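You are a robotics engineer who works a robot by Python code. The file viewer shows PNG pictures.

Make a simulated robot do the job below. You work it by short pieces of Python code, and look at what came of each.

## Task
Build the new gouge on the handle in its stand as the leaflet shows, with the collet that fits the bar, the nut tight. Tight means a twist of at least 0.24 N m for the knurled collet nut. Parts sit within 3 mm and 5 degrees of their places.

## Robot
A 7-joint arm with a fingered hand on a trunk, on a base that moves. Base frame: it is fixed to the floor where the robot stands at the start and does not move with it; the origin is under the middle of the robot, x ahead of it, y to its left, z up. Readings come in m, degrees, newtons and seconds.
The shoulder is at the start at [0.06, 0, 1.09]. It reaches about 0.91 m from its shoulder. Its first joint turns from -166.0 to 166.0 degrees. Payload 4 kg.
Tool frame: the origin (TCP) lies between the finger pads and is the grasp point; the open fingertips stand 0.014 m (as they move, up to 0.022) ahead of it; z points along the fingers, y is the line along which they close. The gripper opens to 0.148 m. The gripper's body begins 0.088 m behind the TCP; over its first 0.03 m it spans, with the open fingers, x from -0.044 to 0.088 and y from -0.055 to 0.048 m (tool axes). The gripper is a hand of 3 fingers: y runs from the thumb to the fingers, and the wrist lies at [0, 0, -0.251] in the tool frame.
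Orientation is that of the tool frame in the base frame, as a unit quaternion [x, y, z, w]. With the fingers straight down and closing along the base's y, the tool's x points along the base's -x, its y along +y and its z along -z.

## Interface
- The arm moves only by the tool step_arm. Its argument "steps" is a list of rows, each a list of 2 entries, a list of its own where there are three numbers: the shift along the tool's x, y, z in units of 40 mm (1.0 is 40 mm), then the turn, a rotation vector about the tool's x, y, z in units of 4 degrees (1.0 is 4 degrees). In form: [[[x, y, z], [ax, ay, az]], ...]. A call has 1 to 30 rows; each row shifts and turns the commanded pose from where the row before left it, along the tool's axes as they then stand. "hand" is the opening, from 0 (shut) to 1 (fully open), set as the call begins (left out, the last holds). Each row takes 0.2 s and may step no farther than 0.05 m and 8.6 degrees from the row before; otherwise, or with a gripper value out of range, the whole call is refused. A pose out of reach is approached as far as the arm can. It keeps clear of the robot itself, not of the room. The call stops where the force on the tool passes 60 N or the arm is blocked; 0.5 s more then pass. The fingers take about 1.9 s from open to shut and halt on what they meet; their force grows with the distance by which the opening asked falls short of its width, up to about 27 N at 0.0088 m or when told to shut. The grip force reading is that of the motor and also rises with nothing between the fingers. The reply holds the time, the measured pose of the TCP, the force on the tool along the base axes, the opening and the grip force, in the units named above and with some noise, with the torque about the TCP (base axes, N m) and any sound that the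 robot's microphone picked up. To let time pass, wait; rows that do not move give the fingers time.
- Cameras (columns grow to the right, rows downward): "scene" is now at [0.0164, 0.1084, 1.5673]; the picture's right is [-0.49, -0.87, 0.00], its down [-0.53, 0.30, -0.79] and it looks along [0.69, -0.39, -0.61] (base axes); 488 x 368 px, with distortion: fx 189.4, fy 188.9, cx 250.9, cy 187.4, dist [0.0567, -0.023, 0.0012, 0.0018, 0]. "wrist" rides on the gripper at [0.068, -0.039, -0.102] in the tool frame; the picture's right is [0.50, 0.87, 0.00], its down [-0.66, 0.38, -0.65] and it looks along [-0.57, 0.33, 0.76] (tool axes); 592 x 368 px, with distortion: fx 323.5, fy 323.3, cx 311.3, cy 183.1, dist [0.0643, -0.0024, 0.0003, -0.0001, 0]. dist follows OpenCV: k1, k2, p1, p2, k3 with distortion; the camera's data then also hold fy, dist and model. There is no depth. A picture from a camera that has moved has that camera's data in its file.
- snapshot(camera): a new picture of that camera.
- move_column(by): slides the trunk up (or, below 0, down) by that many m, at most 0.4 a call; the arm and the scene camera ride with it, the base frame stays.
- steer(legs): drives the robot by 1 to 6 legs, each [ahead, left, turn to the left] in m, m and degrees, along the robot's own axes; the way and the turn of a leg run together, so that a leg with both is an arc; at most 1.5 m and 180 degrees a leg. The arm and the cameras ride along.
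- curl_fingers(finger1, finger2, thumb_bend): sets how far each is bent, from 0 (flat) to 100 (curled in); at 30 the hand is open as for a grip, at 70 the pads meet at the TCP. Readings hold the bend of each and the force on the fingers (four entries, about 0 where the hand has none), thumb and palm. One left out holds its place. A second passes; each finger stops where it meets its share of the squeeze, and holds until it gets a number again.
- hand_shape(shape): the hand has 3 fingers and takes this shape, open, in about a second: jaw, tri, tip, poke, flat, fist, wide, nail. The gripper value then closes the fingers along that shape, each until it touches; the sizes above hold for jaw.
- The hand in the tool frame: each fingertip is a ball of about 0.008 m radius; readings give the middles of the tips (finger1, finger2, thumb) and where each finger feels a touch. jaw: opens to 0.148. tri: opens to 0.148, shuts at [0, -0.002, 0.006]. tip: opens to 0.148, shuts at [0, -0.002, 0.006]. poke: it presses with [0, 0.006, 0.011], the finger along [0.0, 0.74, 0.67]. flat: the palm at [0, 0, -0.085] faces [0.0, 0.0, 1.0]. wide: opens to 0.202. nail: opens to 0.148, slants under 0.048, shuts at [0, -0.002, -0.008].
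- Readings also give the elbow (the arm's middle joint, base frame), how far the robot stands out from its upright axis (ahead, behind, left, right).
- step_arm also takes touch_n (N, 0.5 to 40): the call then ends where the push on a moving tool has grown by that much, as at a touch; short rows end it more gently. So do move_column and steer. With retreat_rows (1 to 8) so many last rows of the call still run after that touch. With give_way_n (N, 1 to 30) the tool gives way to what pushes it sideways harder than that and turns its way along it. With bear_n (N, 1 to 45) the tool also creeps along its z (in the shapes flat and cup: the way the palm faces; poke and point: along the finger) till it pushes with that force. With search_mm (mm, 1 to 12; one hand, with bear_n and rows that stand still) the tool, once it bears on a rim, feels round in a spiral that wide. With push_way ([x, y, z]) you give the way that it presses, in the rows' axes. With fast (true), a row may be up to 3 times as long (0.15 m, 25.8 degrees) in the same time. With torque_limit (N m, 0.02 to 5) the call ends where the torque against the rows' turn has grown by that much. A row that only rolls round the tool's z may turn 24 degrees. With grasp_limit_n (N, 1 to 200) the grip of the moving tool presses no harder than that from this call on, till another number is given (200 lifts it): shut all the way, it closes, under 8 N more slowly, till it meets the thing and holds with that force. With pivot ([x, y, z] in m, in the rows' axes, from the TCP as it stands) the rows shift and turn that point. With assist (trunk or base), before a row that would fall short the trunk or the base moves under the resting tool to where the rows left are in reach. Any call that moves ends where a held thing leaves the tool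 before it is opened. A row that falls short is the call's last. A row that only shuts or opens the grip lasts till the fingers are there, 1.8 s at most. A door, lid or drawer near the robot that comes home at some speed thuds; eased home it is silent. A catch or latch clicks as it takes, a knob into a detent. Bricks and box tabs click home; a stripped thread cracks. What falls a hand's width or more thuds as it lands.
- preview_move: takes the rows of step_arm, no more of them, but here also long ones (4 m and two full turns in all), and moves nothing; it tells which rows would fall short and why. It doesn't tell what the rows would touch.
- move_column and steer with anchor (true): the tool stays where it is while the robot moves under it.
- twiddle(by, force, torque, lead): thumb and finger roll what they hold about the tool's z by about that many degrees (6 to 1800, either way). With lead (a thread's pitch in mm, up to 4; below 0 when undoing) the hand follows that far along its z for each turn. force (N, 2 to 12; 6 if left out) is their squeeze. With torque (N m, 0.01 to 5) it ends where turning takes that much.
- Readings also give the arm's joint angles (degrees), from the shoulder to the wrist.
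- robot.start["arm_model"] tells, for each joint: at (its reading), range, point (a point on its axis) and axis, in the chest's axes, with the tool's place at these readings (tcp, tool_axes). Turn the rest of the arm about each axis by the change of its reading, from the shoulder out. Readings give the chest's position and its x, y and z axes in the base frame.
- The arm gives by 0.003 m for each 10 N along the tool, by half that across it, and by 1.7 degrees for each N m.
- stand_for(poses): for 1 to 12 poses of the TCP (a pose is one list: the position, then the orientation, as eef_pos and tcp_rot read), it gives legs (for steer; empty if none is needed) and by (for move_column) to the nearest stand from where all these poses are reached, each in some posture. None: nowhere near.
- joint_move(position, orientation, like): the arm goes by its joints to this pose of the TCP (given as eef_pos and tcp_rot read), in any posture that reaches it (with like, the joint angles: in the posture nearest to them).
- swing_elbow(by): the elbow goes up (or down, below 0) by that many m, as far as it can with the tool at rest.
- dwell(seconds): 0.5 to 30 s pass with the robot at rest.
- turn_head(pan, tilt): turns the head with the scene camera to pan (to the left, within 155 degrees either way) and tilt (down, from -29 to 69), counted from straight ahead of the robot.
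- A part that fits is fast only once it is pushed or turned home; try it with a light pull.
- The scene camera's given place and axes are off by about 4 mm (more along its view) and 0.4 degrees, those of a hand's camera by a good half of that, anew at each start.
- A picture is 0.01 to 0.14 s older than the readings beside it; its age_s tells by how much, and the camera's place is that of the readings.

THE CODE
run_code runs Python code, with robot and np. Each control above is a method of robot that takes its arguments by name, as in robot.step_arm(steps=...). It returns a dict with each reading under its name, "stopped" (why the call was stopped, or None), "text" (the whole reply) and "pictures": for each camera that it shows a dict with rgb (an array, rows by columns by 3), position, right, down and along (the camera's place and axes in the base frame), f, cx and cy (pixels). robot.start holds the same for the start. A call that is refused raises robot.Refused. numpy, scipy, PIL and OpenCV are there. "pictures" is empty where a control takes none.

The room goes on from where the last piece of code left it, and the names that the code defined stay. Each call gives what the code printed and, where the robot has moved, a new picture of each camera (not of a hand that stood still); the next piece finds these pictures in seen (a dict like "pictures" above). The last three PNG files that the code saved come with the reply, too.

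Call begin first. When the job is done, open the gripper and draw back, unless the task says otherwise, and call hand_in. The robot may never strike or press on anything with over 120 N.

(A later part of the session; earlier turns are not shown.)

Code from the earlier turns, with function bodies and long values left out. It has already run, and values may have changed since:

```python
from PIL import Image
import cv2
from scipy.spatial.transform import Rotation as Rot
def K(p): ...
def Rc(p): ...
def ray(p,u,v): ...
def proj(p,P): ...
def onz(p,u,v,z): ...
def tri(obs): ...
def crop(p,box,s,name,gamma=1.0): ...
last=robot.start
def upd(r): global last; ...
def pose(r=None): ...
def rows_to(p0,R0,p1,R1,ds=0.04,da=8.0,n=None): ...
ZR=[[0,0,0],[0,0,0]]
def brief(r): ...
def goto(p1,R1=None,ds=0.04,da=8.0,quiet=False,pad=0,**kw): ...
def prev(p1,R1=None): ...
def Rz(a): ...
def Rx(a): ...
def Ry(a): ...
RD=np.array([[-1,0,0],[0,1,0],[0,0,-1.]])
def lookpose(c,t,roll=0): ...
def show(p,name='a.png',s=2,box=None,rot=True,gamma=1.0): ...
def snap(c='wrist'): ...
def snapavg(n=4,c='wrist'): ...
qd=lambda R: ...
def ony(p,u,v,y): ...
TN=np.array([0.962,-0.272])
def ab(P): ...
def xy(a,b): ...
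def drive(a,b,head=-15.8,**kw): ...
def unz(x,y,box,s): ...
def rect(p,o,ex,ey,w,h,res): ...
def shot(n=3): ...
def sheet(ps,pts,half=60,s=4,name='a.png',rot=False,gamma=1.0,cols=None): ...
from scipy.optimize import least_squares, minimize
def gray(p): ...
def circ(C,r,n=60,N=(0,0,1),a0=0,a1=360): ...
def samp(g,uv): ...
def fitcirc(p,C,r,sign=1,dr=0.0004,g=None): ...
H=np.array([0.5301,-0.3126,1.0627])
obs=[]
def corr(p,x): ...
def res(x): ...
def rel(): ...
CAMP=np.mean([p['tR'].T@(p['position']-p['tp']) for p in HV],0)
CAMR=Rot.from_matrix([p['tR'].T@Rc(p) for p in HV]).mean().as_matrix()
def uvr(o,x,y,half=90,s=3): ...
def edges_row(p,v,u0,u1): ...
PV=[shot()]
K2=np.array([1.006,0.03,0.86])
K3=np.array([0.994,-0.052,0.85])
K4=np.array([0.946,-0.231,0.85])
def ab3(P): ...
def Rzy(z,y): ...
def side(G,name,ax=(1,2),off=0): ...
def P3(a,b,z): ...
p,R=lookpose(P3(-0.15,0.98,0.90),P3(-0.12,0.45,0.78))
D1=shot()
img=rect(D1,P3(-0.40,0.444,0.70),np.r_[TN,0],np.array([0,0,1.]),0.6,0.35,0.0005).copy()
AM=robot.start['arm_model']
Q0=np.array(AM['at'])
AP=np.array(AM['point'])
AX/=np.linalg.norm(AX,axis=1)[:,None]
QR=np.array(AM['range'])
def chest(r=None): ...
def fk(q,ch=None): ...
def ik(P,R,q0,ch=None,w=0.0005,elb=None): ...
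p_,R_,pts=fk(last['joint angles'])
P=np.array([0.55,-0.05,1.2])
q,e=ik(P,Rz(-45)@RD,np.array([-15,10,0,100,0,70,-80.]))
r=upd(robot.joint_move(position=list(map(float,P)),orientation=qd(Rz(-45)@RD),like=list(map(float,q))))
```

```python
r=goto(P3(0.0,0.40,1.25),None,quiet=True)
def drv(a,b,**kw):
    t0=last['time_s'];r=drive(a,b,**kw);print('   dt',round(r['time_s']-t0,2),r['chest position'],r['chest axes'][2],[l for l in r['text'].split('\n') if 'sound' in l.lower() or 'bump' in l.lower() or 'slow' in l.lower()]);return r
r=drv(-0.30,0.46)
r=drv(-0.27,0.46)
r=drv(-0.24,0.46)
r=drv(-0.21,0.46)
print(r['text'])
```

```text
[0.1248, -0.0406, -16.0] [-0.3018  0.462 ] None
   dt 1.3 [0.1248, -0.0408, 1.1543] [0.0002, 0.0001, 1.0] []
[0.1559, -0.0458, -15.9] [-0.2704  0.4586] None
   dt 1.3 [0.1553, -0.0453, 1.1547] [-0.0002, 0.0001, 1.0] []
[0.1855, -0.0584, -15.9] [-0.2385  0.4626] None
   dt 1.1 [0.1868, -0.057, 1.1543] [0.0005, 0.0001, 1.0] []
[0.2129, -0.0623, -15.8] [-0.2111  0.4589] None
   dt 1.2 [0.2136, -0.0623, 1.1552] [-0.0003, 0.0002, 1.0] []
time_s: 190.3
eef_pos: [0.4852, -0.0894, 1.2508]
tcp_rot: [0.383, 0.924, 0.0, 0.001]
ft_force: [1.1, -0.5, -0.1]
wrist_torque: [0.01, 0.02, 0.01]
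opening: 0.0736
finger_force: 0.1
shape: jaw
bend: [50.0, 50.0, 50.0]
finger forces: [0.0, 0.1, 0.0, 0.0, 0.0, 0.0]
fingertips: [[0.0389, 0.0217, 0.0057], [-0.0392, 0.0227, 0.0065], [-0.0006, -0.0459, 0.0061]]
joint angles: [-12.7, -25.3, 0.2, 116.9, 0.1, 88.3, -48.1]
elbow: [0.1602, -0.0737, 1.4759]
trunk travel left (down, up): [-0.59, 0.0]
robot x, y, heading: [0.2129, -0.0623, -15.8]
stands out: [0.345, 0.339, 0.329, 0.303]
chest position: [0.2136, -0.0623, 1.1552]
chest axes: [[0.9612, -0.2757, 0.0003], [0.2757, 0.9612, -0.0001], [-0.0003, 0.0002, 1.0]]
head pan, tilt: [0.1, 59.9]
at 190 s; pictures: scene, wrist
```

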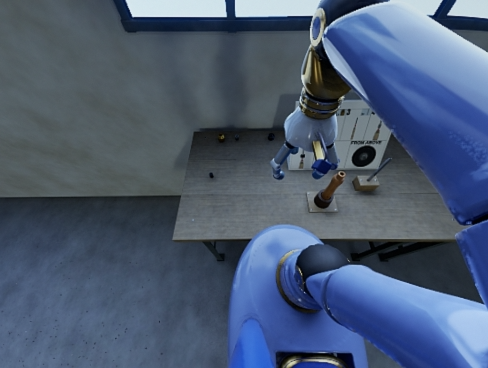

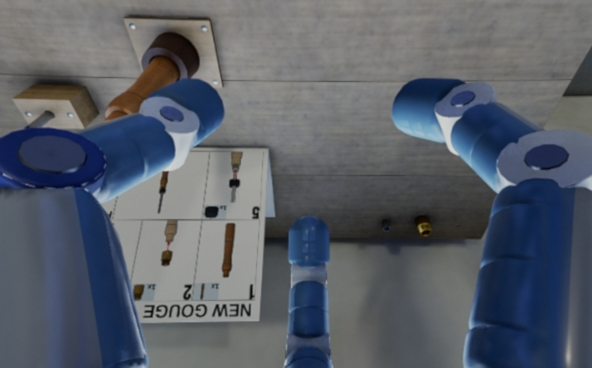

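```python
for a in(-0.18,-0.15,-0.125,-0.10):
    t0=last['time_s'];r=drv(a,0.46)
    if r['stopped'] or r['time_s']-t0>1.8: break
K2t=tri([(PV[2],373,159.5),(PV[0],330,272.5)]);print(K2t)
for P in(K2,K3,K4):
    q,e=ik(np.r_[P[:2],0.86],Rz(-45)@RD,np.array([-20,60,0,40,0,70,-60.]));print(q,e)
```

```text
[0.2439, -0.0711, -16.3] [-0.1789  0.459 ] None
   dt 1.2 [0.2429, -0.0711, 1.1539] [0.0003, -0.0001, 1.0] []
[0.2684, -0.0805, -16.0] [-0.1528  0.4614] None
   dt 1.3 [0.2714, -0.08, 1.1546] [-0.0003, 0.0001, 1.0] []
[0.2996, -0.0836, -16.0] [-0.1219  0.4558] None
   dt 1.3 [0.2983, -0.0854, 1.1542] [-0.0003, 0.0002, 1.0] []
[0.3178, -0.0974, -16.2] [-0.1006  0.4642] None
   dt 1.2 [0.3193, -0.0948, 1.1555] [-0.0002, 0.0002, 1.0] []
(array([1.013 , 0.0319, 0.8793]), array([0.0021, 0.0021]))
[-29.8438  74.8165  -2.9315  39.1711   3.0978  66.0657 -33.3729] 3.185232841436937e-05
[-23.3453  67.8125  -3.675   53.867    3.9969  58.4274 -41.3297] 4.179831310368534e-05
[ -6.4962  60.3314  -3.8284  69.7876   4.3443  50.0207 -59.3856] 6.997600693022489e-05
at 195 s; pictures: scene, wrist
```

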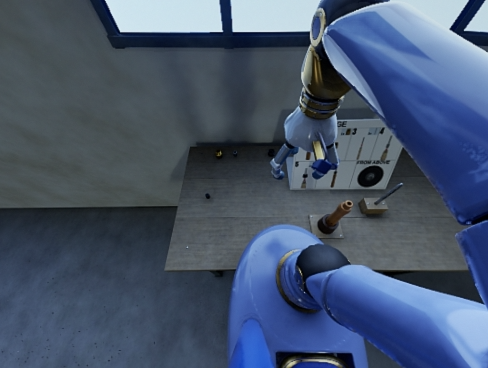

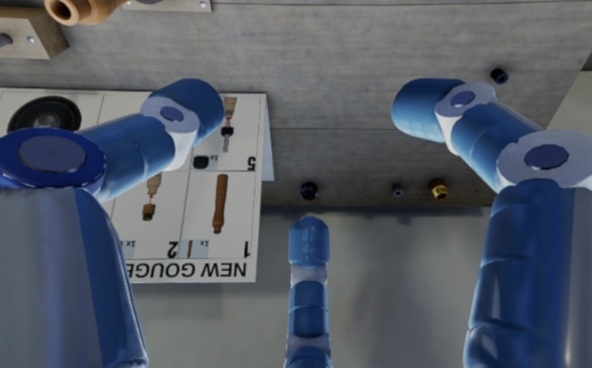

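```python
RG=Rz(-105)@RD
K2=np.array([1.010,0.031,0.882])
r=goto(P3(0.25,0.22,1.12),RG,quiet=True,hand=0.45);print(r['joint angles'])
r=goto(P3(0.44,0.17,0.97),RG,pad=3);print(r['joint angles'])
FV=[shot()]
r=goto(K2+[0,0,0.045],RG,pad=3);print(r['joint angles'],r['trunk travel left (down, up)'])
FV.append(shot())
sheet(FV,[K2]*2,half=60,s=5,gamma=0.6)
```

```text
[-15.0, 7.3, 27.3, 110.2, -3.7, 63.4, 42.8]
t 199.6 pos [0.9179 0.0382 0.9699] z [ 0.  0. -1.] y [ 0.966 -0.258  0.   ] F [-0.1, -0.1, 0.2] T [0.0, 0.0, -0.01] open 0.0666 ff 0.1 [0.1, 0.0, 0.0, 0.0, 0.1, 0.0] stop None
[-19.9, 47.8, 19.4, 75.5, -16.6, 59.5, 40.8]
t 200.8 pos [1.011  0.0307 0.926 ] z [-0.001  0.002 -1.   ] y [ 0.966 -0.258 -0.002] F [0.1, -0.9, 0.2] T [0.01, -0.03, -0.05] open 0.0666 ff 0.1 [0.0, 0.0, 0.1, 0.0, 0.1, 0.0] stop None
[-23.5, 71.3, 17.6, 35.8, -17.3, 74.6, 33.0] [-0.59, 0.0]
origin 385 60
origin 251 50
at 201 s; pictures: scene, wrist, a.png
```

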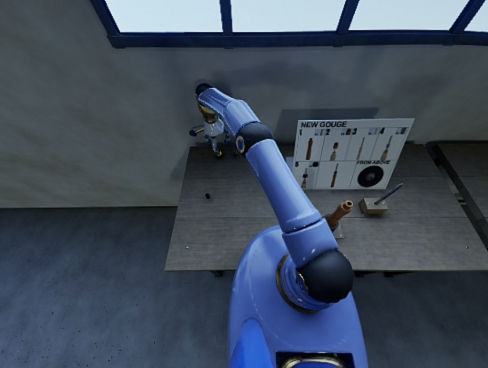

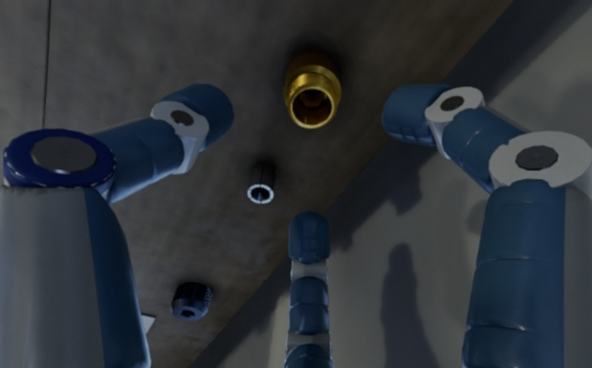

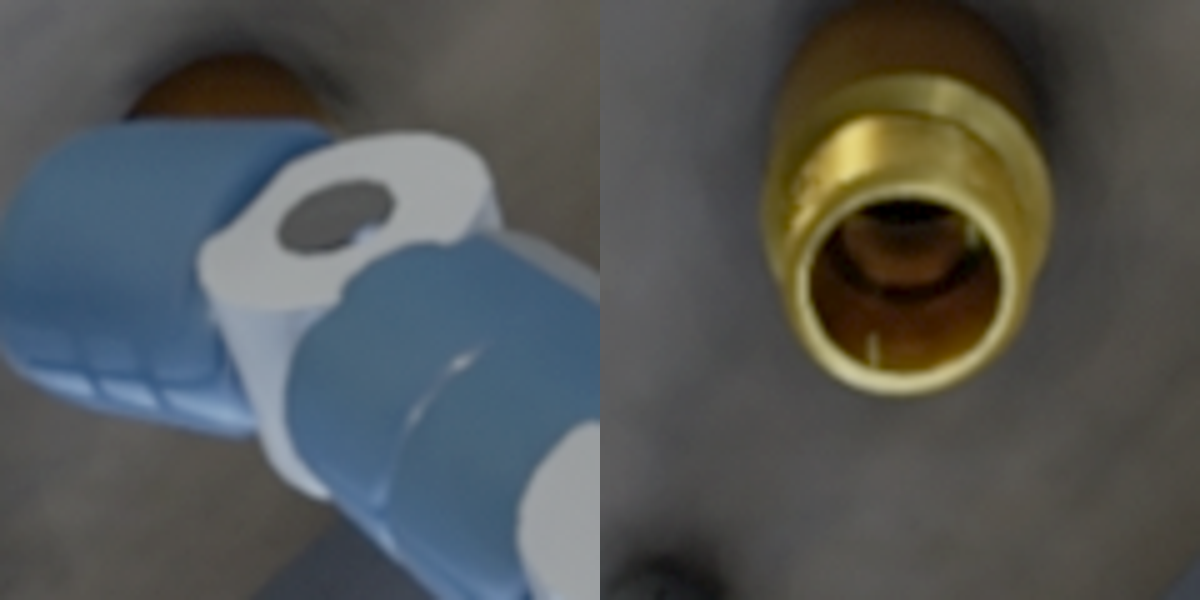

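```python
def res(x):
    P=H+x[6:9]/1000;o=[]
    for p,u,v in obs:
        q=corr(p,x);oo,d=ray(q,u,v);w=(P-oo);e=w-d*(w@d);o+=list((Rc(q).T@e)[:2]*1000/0.7)
    return np.array(o+list(x[:2]/1.8)+[x[2]/2.5]+list(x[3:6]/0.2))
s=least_squares(res,np.zeros(9));print(s.x);XC=s.x[:6].copy();HC=H+s.x[6:9]/1000;print(HC)
r=goto(P3(0.45,0.17,0.95),RG,quiet=True)
r=goto(P3(0.45,0.17,0.95),Rz(15)@RD,quiet=True)
r=goto(K2+[0,0,0.045],Rz(15)@RD,pad=3);print(r['joint angles'])
FV.append(shot())
sheet(FV[1:],[K2]*2,half=60,s=5,gamma=0.6)
```

```text
[ 0.7253 -1.6717 -2.6948 -0.03    0.1623  0.0301  0.2481 -0.2666 -4.1798]
[ 0.5303 -0.3129  1.0585]
t 206.9 pos [1.0091 0.031  0.9272] z [-0.002 -0.    -1.   ] y [-0.262  0.965  0.   ] F [0.6, -0.1, -0.5] T [0.0, 0.0, 0.0] open 0.0666 ff 0.1 [0.0, 0.0, 0.1, 0.0, 0.1, 0.1] stop None
[-17.4, 74.7, 41.3, 35.5, -40.4, 78.3, -80.7]
origin 251 50
origin 250 51
at 207 s; pictures: scene, wrist, a.png
```

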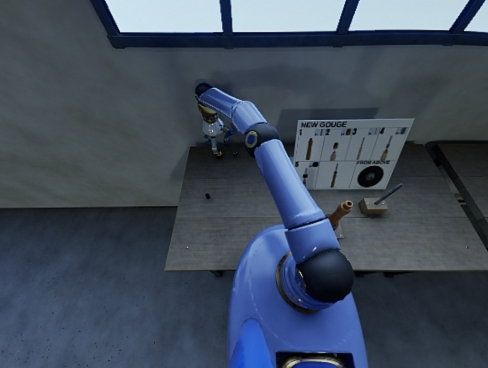

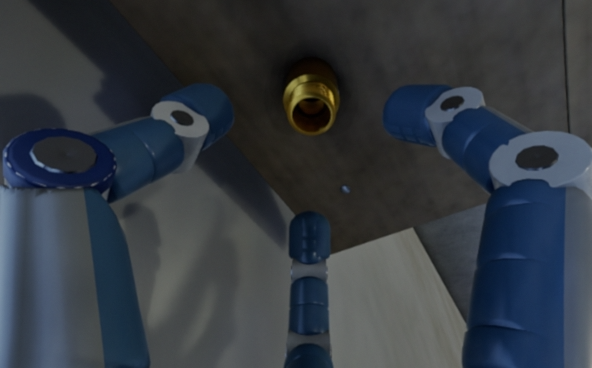

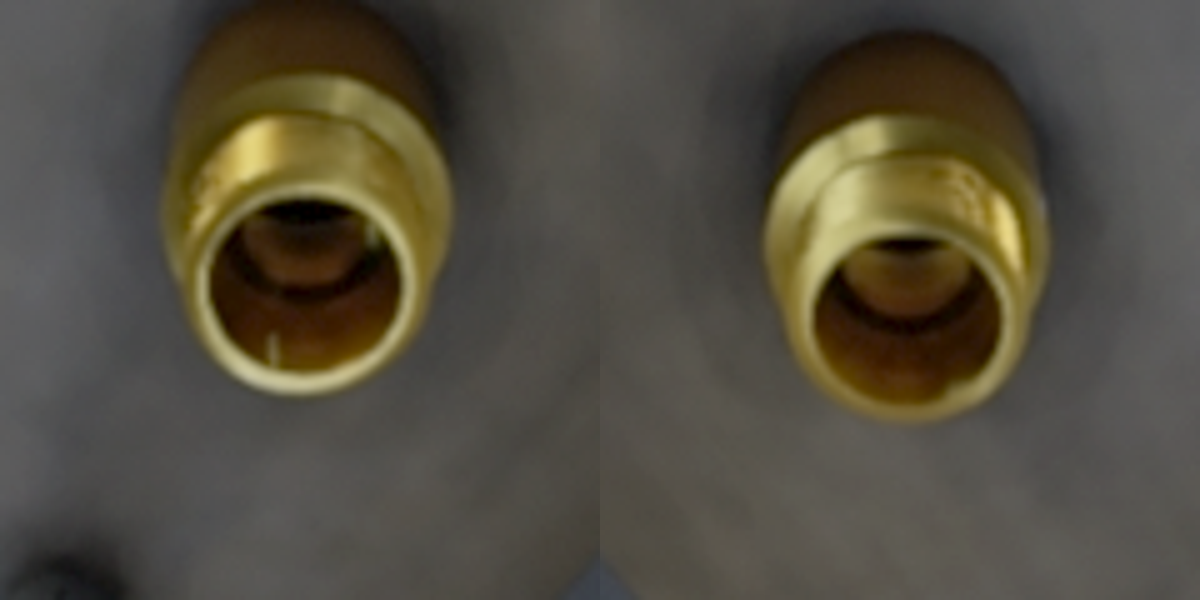

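```python
def cc(p): return corr(p,XC)
F1,F2=cc(FV[1]),cc(FV[2])
o=[(F1,251+305/5-.5,50+284/5-.5),(F2,250+308/5-.5,51+320/5-.5)]
X,e=tri(o);print(X,e)
o2=[]
for p in(F1,F2):
    c,r_,f=fitcirc(p,X,0.0103);print(c,r_,f);o2.append((p,*proj(p,c)))
X,e=tri(o2);print(X,e);print(tri(o2+[(cc(PV[2]),373,159.5)]))
K2=X
def overlay(ps,center,curves,half=60,s=5,name='a.png',gamma=0.6,cols=2,rot=False):
    ims=[]
    for p in ps:
        u,v=proj(p,center) if len(center)==3 else center
        u=int(round(u))-half;v=int(round(v))-half
        a=(255*(p['rgb']/255.)**gamma).astype(np.uint8)
        im=np.array(Image.fromarray(a).crop((u,v,u+2*half,v+2*half)).resize((2*half*s,2*half*s),Image.BICUBIC))
        for i,c in enumerate(curves):
            col=[(255,0,0),(0,255,0),(0,255,255),(255,0,255),(255,255,0)][i%5]
            for q in np.atleast_2d(proj(p,c)):
                cv2.circle(im,(int(round((q[0]+.5-u)*s)),int(round((q[1]+.5-v)*s))),1,col,-1)
        ims.append(im[::-1,::-1] if rot else im)
    while len(ims)%cols and len(ims)>cols: ims.append(np.zeros_like(ims[0]))
    Image.fromarray(np.vstack([np.hstack(ims[i:i+cols]) for i in range(0,len(ims),cols)])).save(name)
def fer(X): return [circ(X,0.0103),circ(X-[0,0,0.016],0.0125),circ(X-[0,0,0.018],0.016),circ(X-[0,0,0.044],0.016)]
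overlay([F1,F2,cc(PV[2]),cc(PV[0])],X-[0,0,0.015],fer(X),half=50)
```

```text
[1.0103 0.0336 0.8777] [0.0005 0.0005]
[1.0111 0.0329 0.8777] 0.01002254587362 -8.367672332657374
[1.0101 0.0338 0.8777] 0.010007143519011467 -6.662261299706485
[1.0104 0.0335 0.8784] [0.0006 0.0006]
(array([1.0105, 0.0331, 0.8775]), array([0.0007, 0.0009, 0.0007]))
at 207 s; pictures: a.png
```

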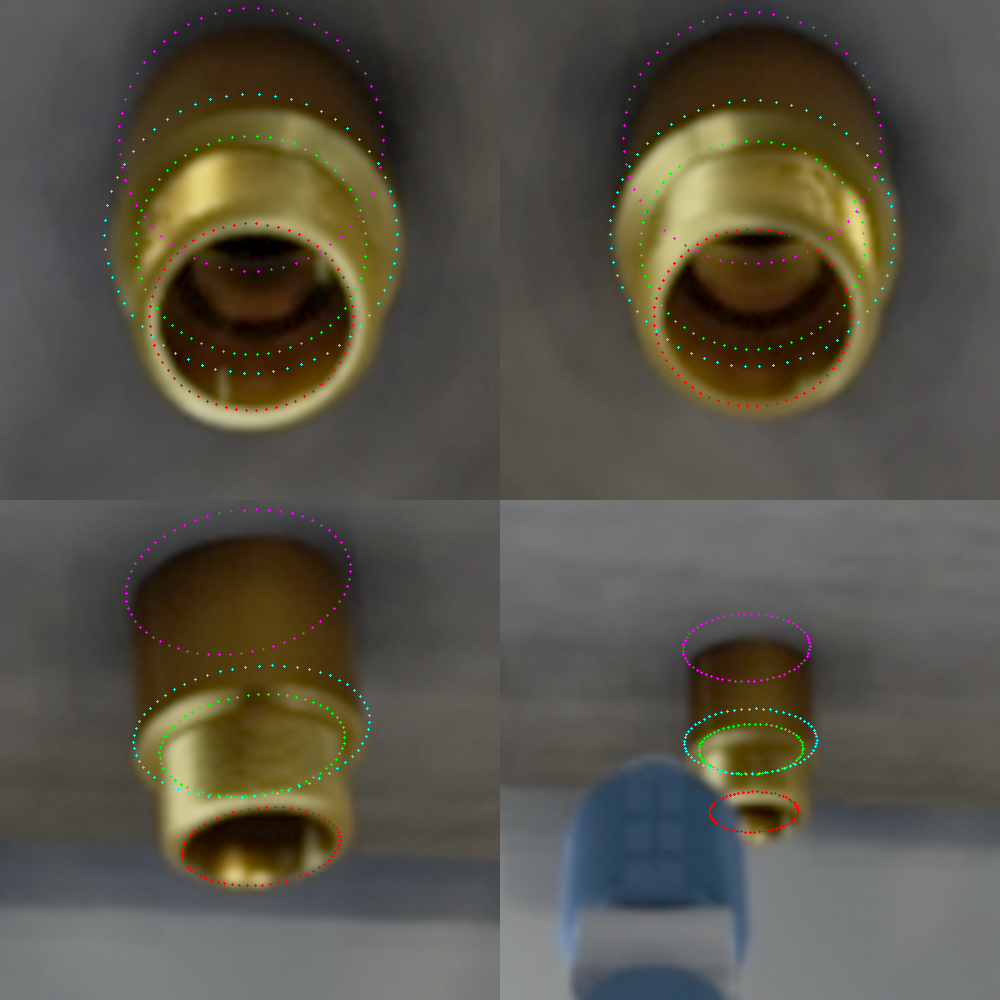

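```python
def est(r=None):
    # tool pose, averaged from the TCP reading and the wrist camera's place
    tp,tR=pose(r);p=snap();cR=Rc(p)@CAMR.T
    Rm=Rot.from_matrix([tR,cR]).mean().as_matrix()
    return (tp+(p['position']-Rm@CAMP))/2,Rm
def go(p1,R1=None,ds=0.04,da=8.0,pad=2,quiet=False,**kw):
    p0,R0=est(); R1=R0 if R1 is None else R1
    rows=rows_to(p0,R0,np.array(p1,float),R1,ds,da)+[ZR]*pad
    while rows:
        r=upd(robot.step_arm(steps=rows[:30],**kw)); rows=rows[30:]
        if r['stopped']: break
    if not quiet: brief(r)
    return r
RF=Rz(15)@RD
r=go([K2[0],K2[1],0.90],RF,hand=0.36)
r=go([K2[0],K2[1],0.863],RF,ds=0.01,touch_n=4)
p=shot();overlay([cc(p)],K2,fer(K2),half=110,s=4)
```

```text
t 208.0 pos [1.0103 0.033  0.9007] z [-0.002 -0.    -1.   ] y [-0.252  0.968  0.   ] F [0.7, 0.2, 0.1] T [0.01, 0.0, 0.02] open 0.0476 ff 0.0 [0.1, 0.0, 0.0, 0.0, 0.0, 0.0] stop None
t 210.0 pos [1.0119 0.0329 0.8627] z [ 0.005 -0.005 -1.   ] y [-0.26   0.966 -0.006] F [-0.2, 0.2, 0.1] T [-0.01, 0.0, -0.02] open 0.0525 ff 0.0 [0.1, 0.1, 0.0, 0.0, 0.1, 0.0] stop None
at 210 s; pictures: scene, wrist, a.png
```

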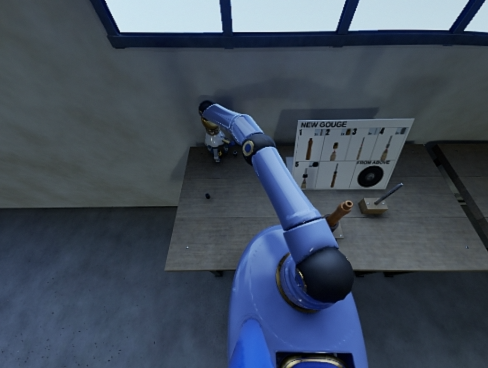

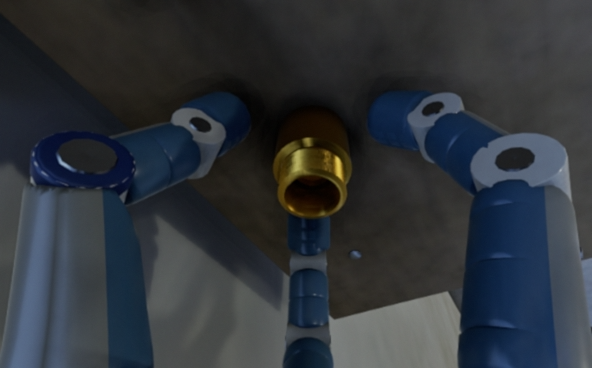

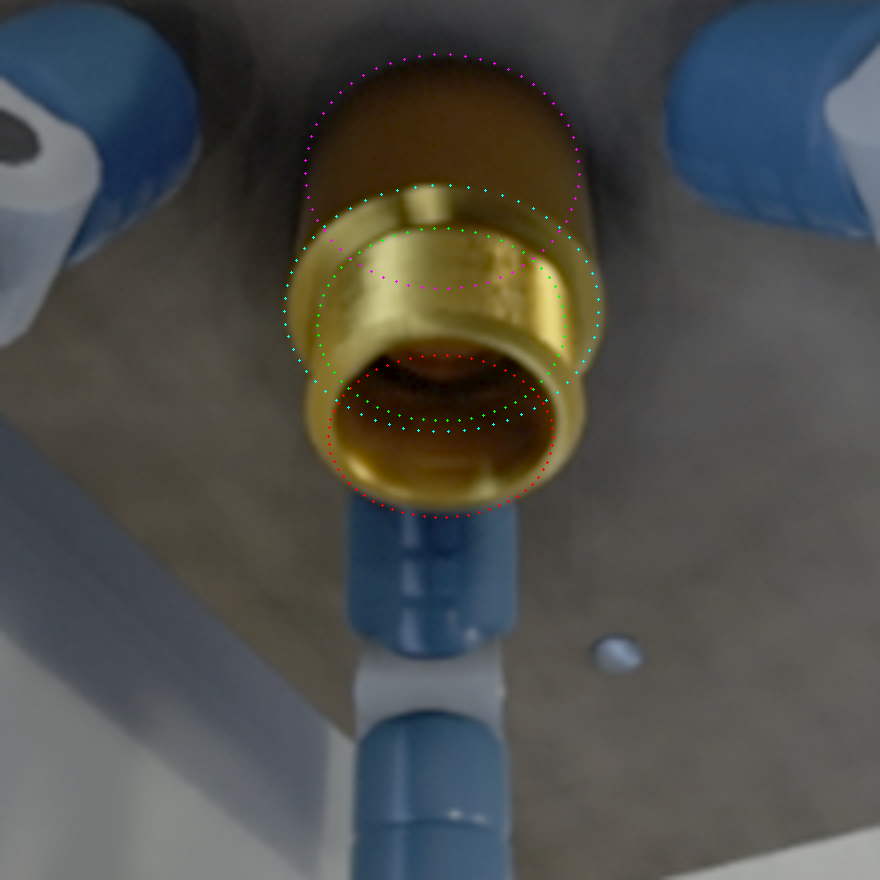

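```python
r=upd(robot.step_arm(steps=[ZR]*8,hand=0,grasp_limit_n=7));brief(r);print(r['text'])
r=upd(robot.step_arm(steps=[ZR]*4,hand=0,grasp_limit_n=18));brief(r);print(r['fingertips'])
G_on=shot()
tp,tR=est();print(tp)
r=go(tp+[0,0,0.04],RF,ds=0.01)
G_up=shot()
sheet([G_on,G_up],[(310,165)]*2,half=100,s=3,gamma=0.6)
```

```text
t 212.8 pos [1.012  0.0329 0.8625] z [ 0.005 -0.005 -1.   ] y [-0.26   0.966 -0.006] F [-0.4, -0.3, -0.1] T [0.0, 0.0, 0.01] open 0.0262 ff 5.5 [4.7, 4.3, 0.0, 0.0, 4.3, 0.0] stop None
time_s: 212.8
eef_pos: [1.012, 0.0329, 0.8625]
tcp_rot: [-0.131, 0.991, -0.003, 0.002]
ft_force: [-0.4, -0.3, -0.1]
mean force: [0.05, -0.12, 0.02]
wrist_torque: [0.0, 0.0, 0.01]
opening: 0.0262
finger_force: 5.5
shape: jaw
bend: [63.0, 63.0, 63.0]
finger forces: [4.7, 4.3, 0.0, 0.0, 4.3, 0.0]
fingertips: [[0.0185, 0.0106, 0.0062], [-0.0174, 0.0104, 0.0056], [-0.0001, -0.0211, 0.006]]
touch: [[0.014, 0.0078, 0.0063], [-0.0128, 0.0067, 0.0062], [0.0003, -0.015, 0.0062]]
joint angles: [-18.6, 80.8, 39.4, 33.6, -41.1, 72.9, -80.9]
elbow: [0.7124, -0.0732, 1.1826]
joints allow a turn about the tool's z of: [260.0, -90.0]
trunk travel left (down, up): [-0.59, 0.0]
robot x, y, heading: [0.3177, -0.0974, -16.2]
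stands out: [0.684, 0.336, 0.374, 0.303]
chest position: [0.3197, -0.0948, 1.1559]
chest axes: [[0.9613, -0.2756, -0.0002], [0.2756, 0.9613, -0.0002], [0.0002, 0.0001, 1.0]]
head pan, tilt: [0.1, 59.9]
t 213.7 pos [1.012  0.0329 0.8624] z [ 0.005 -0.005 -1.   ] y [-0.26   0.966 -0.006] F [0.2, -0.4, 0.8] T [0.01, 0.01, 0.01] open 0.0258 ff 12.5 [12.1, 11.2, 0.0, 0.0, 11.1, 0.0] stop None
[[0.0175, 0.0096, 0.0067], [-0.0167, 0.0104, 0.0052], [-0.0002, -0.0193, 0.0055]]
[1.0113 0.0324 0.862 ]
t 215.2 pos [1.0126 0.0352 0.9024] z [-0.002 -0.    -1.   ] y [-0.262  0.965  0.   ] F [0.3, -0.8, -1.4] T [0.01, -0.02, -0.03] open 0.0257 ff 18.5 [16.3, 15.6, 0.1, 0.0, 15.5, 0.2] stop None
origin 210 65
origin 210 65
at 215 s; pictures: scene, wrist, a.png
```

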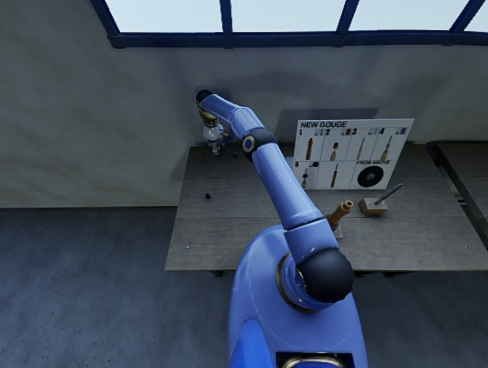

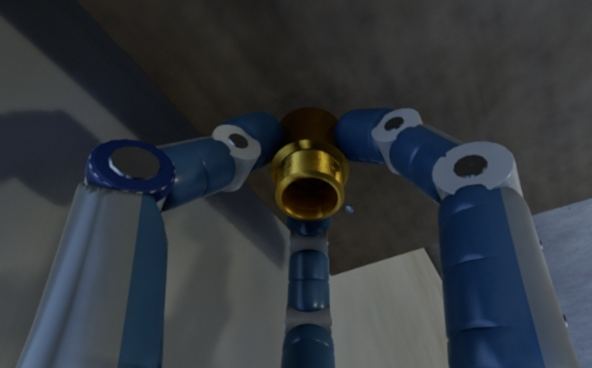

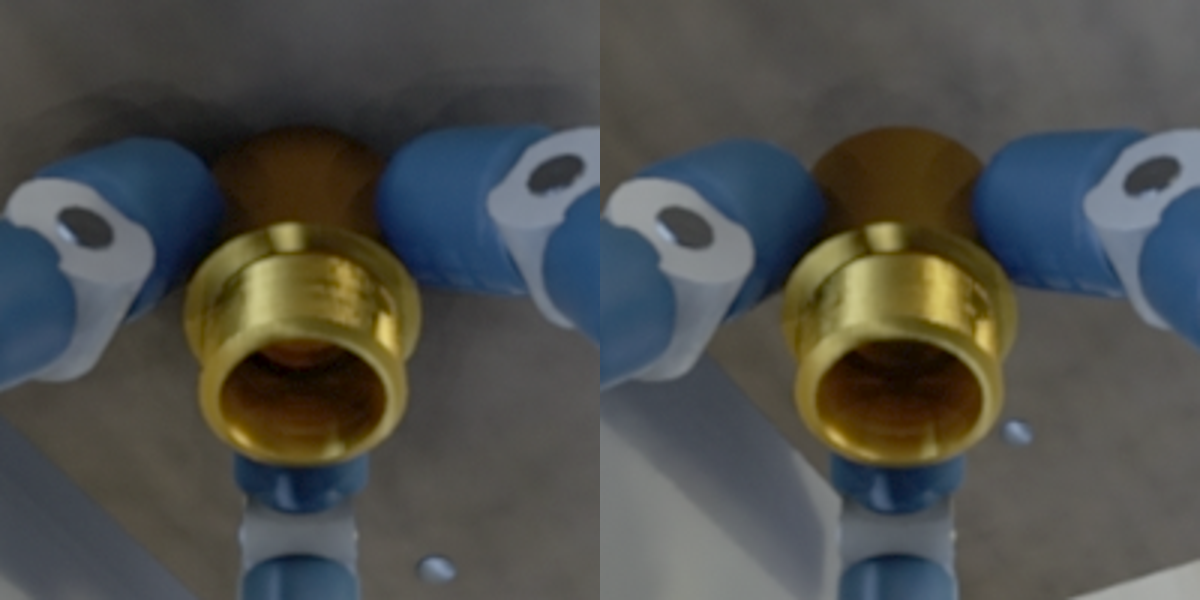

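```python
r=go(P3(0.40,0.20,1.0),RF,quiet=True,pad=0)
r=go(P3(0.22,0.30,1.17),Rz(-45)@RD,quiet=True,pad=0);print(r['joint angles'])
RH=Rz(-45)@RD
prev([HC[0],HC[1],1.15],RH)
r=go([HC[0],HC[1],1.17],RH);print(r['joint angles'],ab3(r['elbow']))
r=go([HC[0],HC[1],1.135],RH,pad=4)
def toolcam(p=None):
    # wrist camera expressed in the tool frame, with the fitted correction
    q=dict(p);q['position']=CAMP.copy();q['right'],q['down'],q['along']=CAMR.T;return corr(q,XC)
A1=shot()
c,r_,f=fitcirc(cc(A1),HC,0.0068);print(c,r_,f)
overlay([cc(A1)],HC+[0,0,0.03],[circ(HC,0.0068),circ(c,r_)],half=110,s=4)
```

```text
[3.4, 37.5, 48.6, 96.2, -31.5, 60.4, -56.5]
every row is in reach
fingertips at the last pose, as now bent (base frame): [[0.527, -0.304, 1.144], [0.542, -0.317, 1.144], [0.522, -0.323, 1.144]]
t 221.9 pos [ 0.5311 -0.313   1.1702] z [ 0.002 -0.001 -1.   ] y [0.707 0.707 0.001] F [0.1, 0.5, -0.1] T [0.0, -0.02, -0.01] open 0.0 ff 18.2 [0.0, 0.1, 0.0, 0.0, 0.1, 0.0] stop None
[59.8, -18.4, 18.3, 125.8, 6.0, 71.7, -105.1] [-0.0657  0.3922  1.4875]
t 223.0 pos [ 0.5298 -0.3132  1.1337] z [-0.001  0.003 -1.   ] y [0.709 0.705 0.001] F [-0.5, -0.6, 0.0] T [0.01, 0.04, -0.01] open 0.0 ff 17.7 [0.0, 0.0, 0.0, 0.0, 0.1, 0.0] stop None
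[ 0.5305 -0.3116  1.0585] 0.006974717147455965 -8.779084026135056
at 223 s; pictures: scene, wrist, a.png
```

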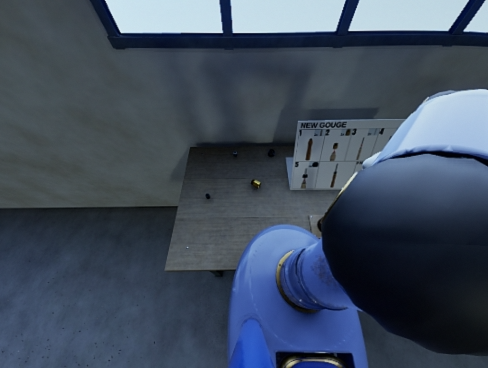

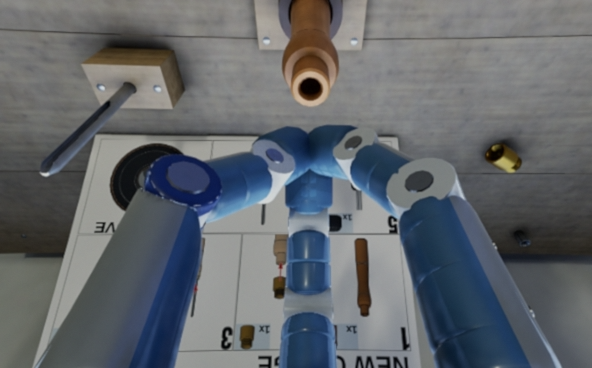

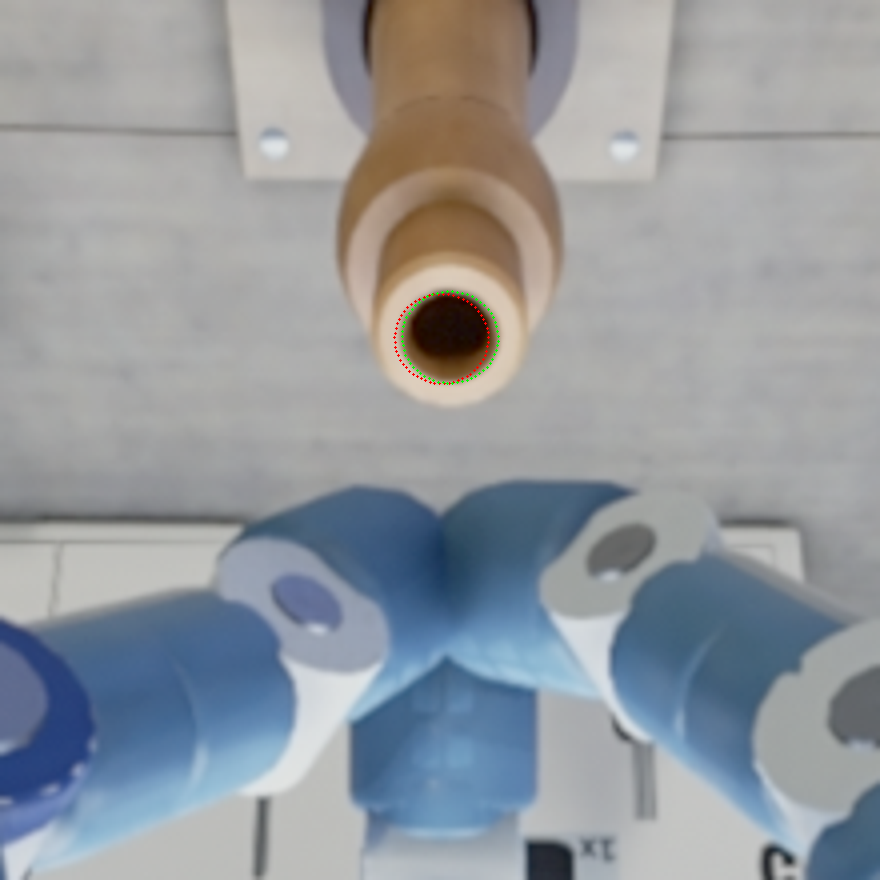

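```python
p_,R_,_=fk([3.4, 37.5, 48.6, 96.2, -31.5, 60.4, -56.5]);print(ab3(p_),R_[:,1])
LOG=[]
def upd(r):
    global last
    last=r;LOG.append({k:v for k,v in r.items() if k!='pictures'})
    ex=[l for l in r['text'].split('\n') if any(w in l.lower() for w in('sound','stopp','heard','left the','slip','click','thud'))]
    if r['stopped'] or ex: print('!!',r['stopped'],ex)
    return r
sc=snapavg(3,'scene')
FL=tri([(sc,256,184),(cc(A1),503,157)]);print(FL,ab3(FL[0]))
crop(sc,(190,135,310,215),8,'a.png',0.6)
for nm,uv in dict(k1=(207.5,197),k3=(235.5,156),k4=(271,155)).items(): print(nm,ab3(onz(sc,*uv,0.848)))
```

```text
[0.3733 0.2156 1.0286] [-0.0954  0.9954  0.0051]
(array([ 0.7914, -0.0981,  0.8593]), array([0.0005, 0.0005])) [0.3551 0.336  0.8593]
k1 [0.2952 0.1188 0.848 ]
k3 [0.5296 0.2347 0.848 ]
k4 [0.5355 0.4156 0.848 ]
at 223 s; pictures: a.png
```

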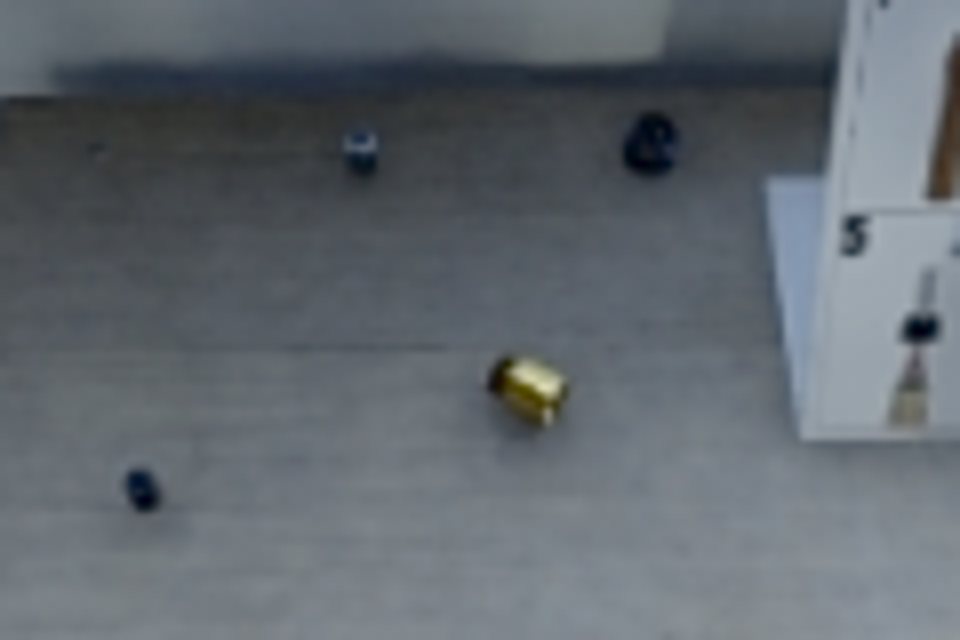

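```python
FLc=FL[0].copy();FLc[2]=0.855
r=go([HC[0],HC[1],1.17],RH,hand=0.7,quiet=True)
r=go(P3(0.28,0.33,1.12),RH,quiet=True)
r=go(FLc+[0,0,0.06],RH,pad=3);print(r['joint angles'])
LV=[shot()]
r=go(FLc+[0,0,0.06],Rz(-115)@RD,pad=3);print(r['joint angles'])
LV.append(shot())
sheet([cc(p) for p in LV],[FLc]*2,half=60,s=5,gamma=0.6)
```

```text
t 228.2 pos [ 0.7926 -0.0962  0.9154] z [-0.003 -0.003 -1.   ] y [ 0.707  0.707 -0.004] F [-0.2, -0.8, -1.2] T [0.0, 0.01, 0.02] open 0.1012 ff 0.0 [0.1, 0.0, 0.0, 0.0, 0.0, 0.0] stop None
[17.1, 41.9, 44.4, 114.7, -44.4, 42.1, -5.8]
t 230.7 pos [ 0.7915 -0.0982  0.9146] z [ 0.01   0.004 -1.   ] y [ 0.905 -0.425  0.007] F [-0.2, 0.1, 0.4] T [0.02, 0.02, 0.0] open 0.1012 ff 0.0 [0.0, 0.0, 0.1, 0.1, 0.0, 0.0] stop None
[5.5, 36.0, 28.5, 115.7, -29.2, 34.8, 51.9]
origin 249 38
origin 249 42
at 231 s; pictures: scene, wrist, a.png
```

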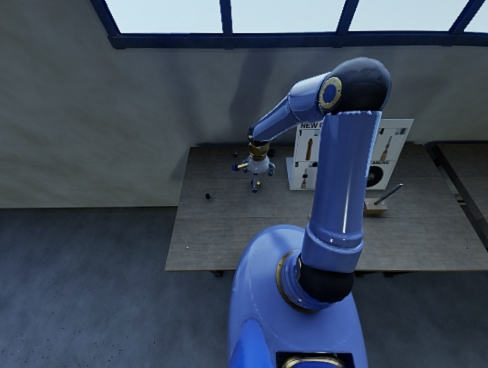

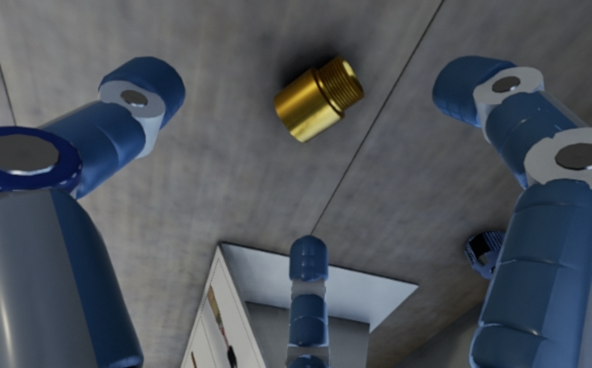

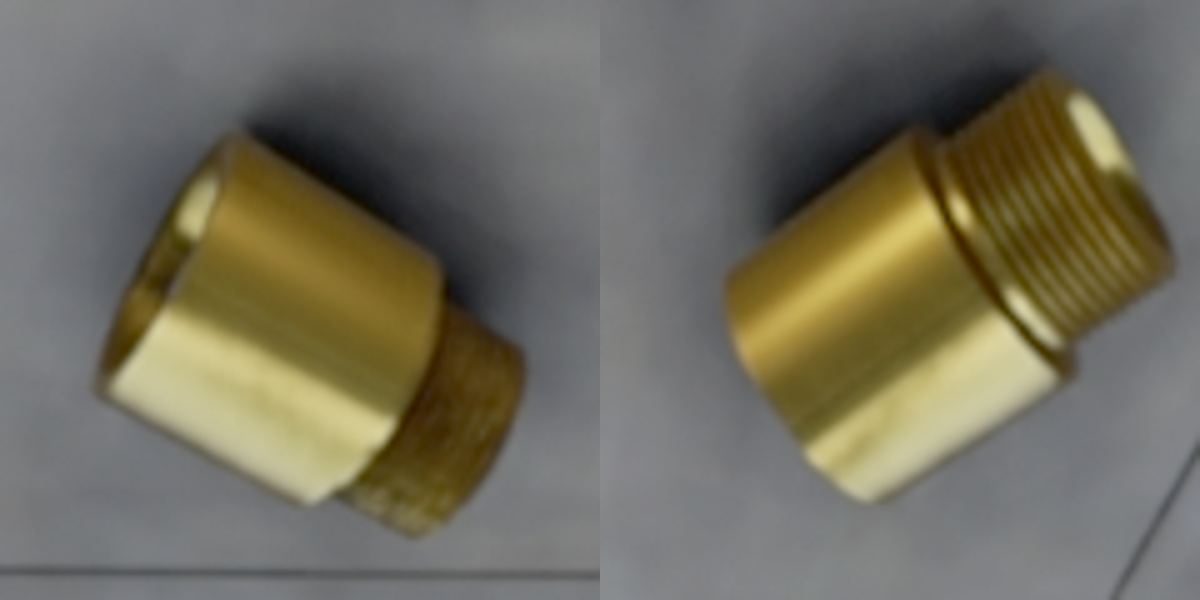

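```python
L0,L1_=cc(LV[0]),cc(LV[1])
def px(o,x,y,s=5): return (o[0]+x/s-.5,o[1]+y/s-.5)
o0=(249,38);o1=(249,42)
# centres of end faces (midpoints of silhouette corners)
b0=px(o0,(235+98)/2,(130+392)/2);t0=px(o0,(524+420)/2,(352+540)/2)
b1=px(o1,(728+872)/2-600,(285+503)/2);t1=px(o1,(1048+1175)/2-600,(68+266)/2)
Bc=tri([(L0,*b0),(L1_,*b1)]);Tc=tri([(L0,*t0),(L1_,*t1)]);print(Bc,Tc,np.linalg.norm(Bc[0]-Tc[0]))
Bc=Bc[0];Tc=Tc[0];ax=Tc-Bc;ax[2]=0;ax/=np.linalg.norm(ax);print(ax,np.degrees(np.arctan2(ax[1],ax[0])))
def fer2(Bc,ax): return [circ(Bc,0.015,N=ax),circ(Bc+ax*0.026,0.015,N=ax),circ(Bc+ax*0.040,0.012,N=ax)]
overlay([L0,L1_],(Bc+Tc)/2,fer2(Bc,ax))
```

```text
(array([ 0.7813, -0.1093,  0.8577]), array([0.0009, 0.0009])) (array([ 0.8123, -0.0827,  0.8551]), array([0.0013, 0.0013])) 0.04088577399050248
[0.7581 0.6521 0.    ] 40.699468680088344
at 231 s; pictures: a.png
```

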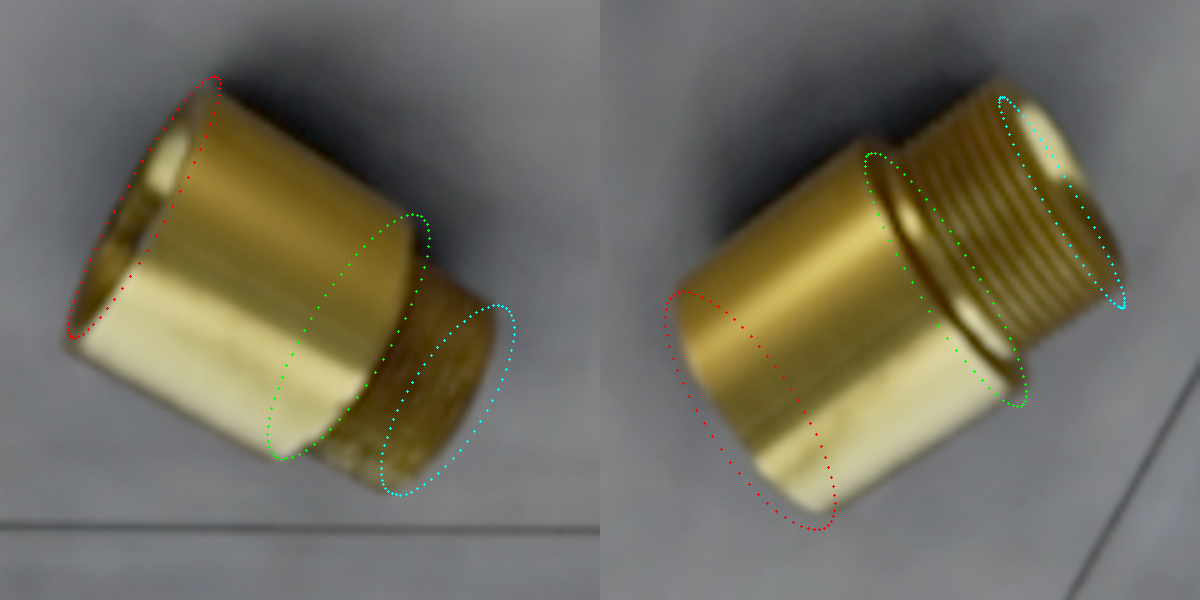

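```python
r=go(P3(0.27,0.26,0.90),RH,hand=0.25,quiet=True)
r=go(P3(0.27,0.26,0.865),RH,quiet=True)
r=go(P3(0.27,0.26,0.845),RH,ds=0.001,touch_n=2,pad=0);print(r['text']);print(est()[0])
r=go(P3(0.27,0.26,0.95),RH,hand=0.5)
r=upd(robot.curl_fingers(thumb_bend=100));r=upd(robot.curl_fingers(thumb_bend=100));print(r['bend'],r['fingertips'])
r=upd(robot.curl_fingers(finger1=61.5,finger2=61.5));print(r['bend'],r['fingertips'],r['finger forces'])
show(shot(),s=2,rot=False)
```

```text
!! stopped in row 13: the force on the tool changed by as much as was asked; the commanded pose now lies on the row's line, as far along as the tool got ["stopped in row 13: the force on the tool changed by as much as was asked; the commanded pose now lies on the row's line, as far along as the tool got"]
t 236.9 pos [ 0.7304 -0.0023  0.8553] z [-0.004  0.002 -1.   ] y [ 0.709  0.705 -0.002] F [0.3, -0.7, -0.4] T [0.02, 0.02, 0.04] open 0.0376 ff 0.1 [0.0, 0.1, 0.1, 0.1, 0.2, 0.0] stop stopped in row 13: the force on the tool changed by as much as was asked; the commanded pose now lies on the row's line, as far along as the tool got
time_s: 236.9
eef_pos: [0.7304, -0.0023, 0.8553]
tcp_rot: [0.384, 0.923, 0.0, -0.002]
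ft_force: [0.3, -0.7, -0.4]
wrist_torque: [0.02, 0.02, 0.04]
opening: 0.0376
finger_force: 0.1
shape: jaw
bend: [60.0, 60.0, 60.0]
finger forces: [0.0, 0.1, 0.1, 0.1, 0.2, 0.0]
fingertips: [[0.0227, 0.0123, 0.0063], [-0.0235, 0.0127, 0.0068], [0.0001, -0.0259, 0.0061]]
joint angles: [-3.5, 43.7, 34.7, 123.8, -53.9, 29.0, 19.3]
elbow: [0.6316, -0.1475, 1.3767]
joints allow a turn about the tool's z of: [260.0, -210.0]
trunk travel left (down, up): [-0.592, -0.002]
robot x, y, heading: [0.3177, -0.0974, -16.2]
stands out: [0.437, 0.336, 0.329, 0.303]
chest position: [0.3195, -0.0962, 1.156]
chest axes: [[0.9613, -0.2756, -0.0001], [0.2756, 0.9613, -0.0001], [0.0001, 0.0001, 1.0]]
head pan, tilt: [0.1, 59.9]
stopped in row 13: the force on the tool changed by as much as was asked; the commanded pose now lies on the row's line, as far along as the tool got
[ 0.7302 -0.0024  0.8558]
t 238.0 pos [ 0.7307 -0.0006  0.9505] z [-0.004  0.002 -1.   ] y [ 0.707  0.707 -0.002] F [-0.3, 0.5, -1.3] T [-0.03, 0.01, -0.01] open 0.0733 ff 0.0 [0.1, 0.0, 0.0, 0.0, 0.1, 0.2] stop None
[50.0, 50.0, 100.0] [[0.0382, 0.0212, 0.0059], [-0.0397, 0.0222, 0.0055], [-0.0007, 0.0286, -0.0364]]
[61.0, 61.0, 100.0] [[0.0225, 0.012, 0.0061], [-0.0211, 0.0118, 0.0054], [0.0003, 0.0279, -0.0383]] [0.0, 0.0, 0.0, 0.0, 0.0, 0.0]
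at 242 s; pictures: scene, wrist, a.png
```

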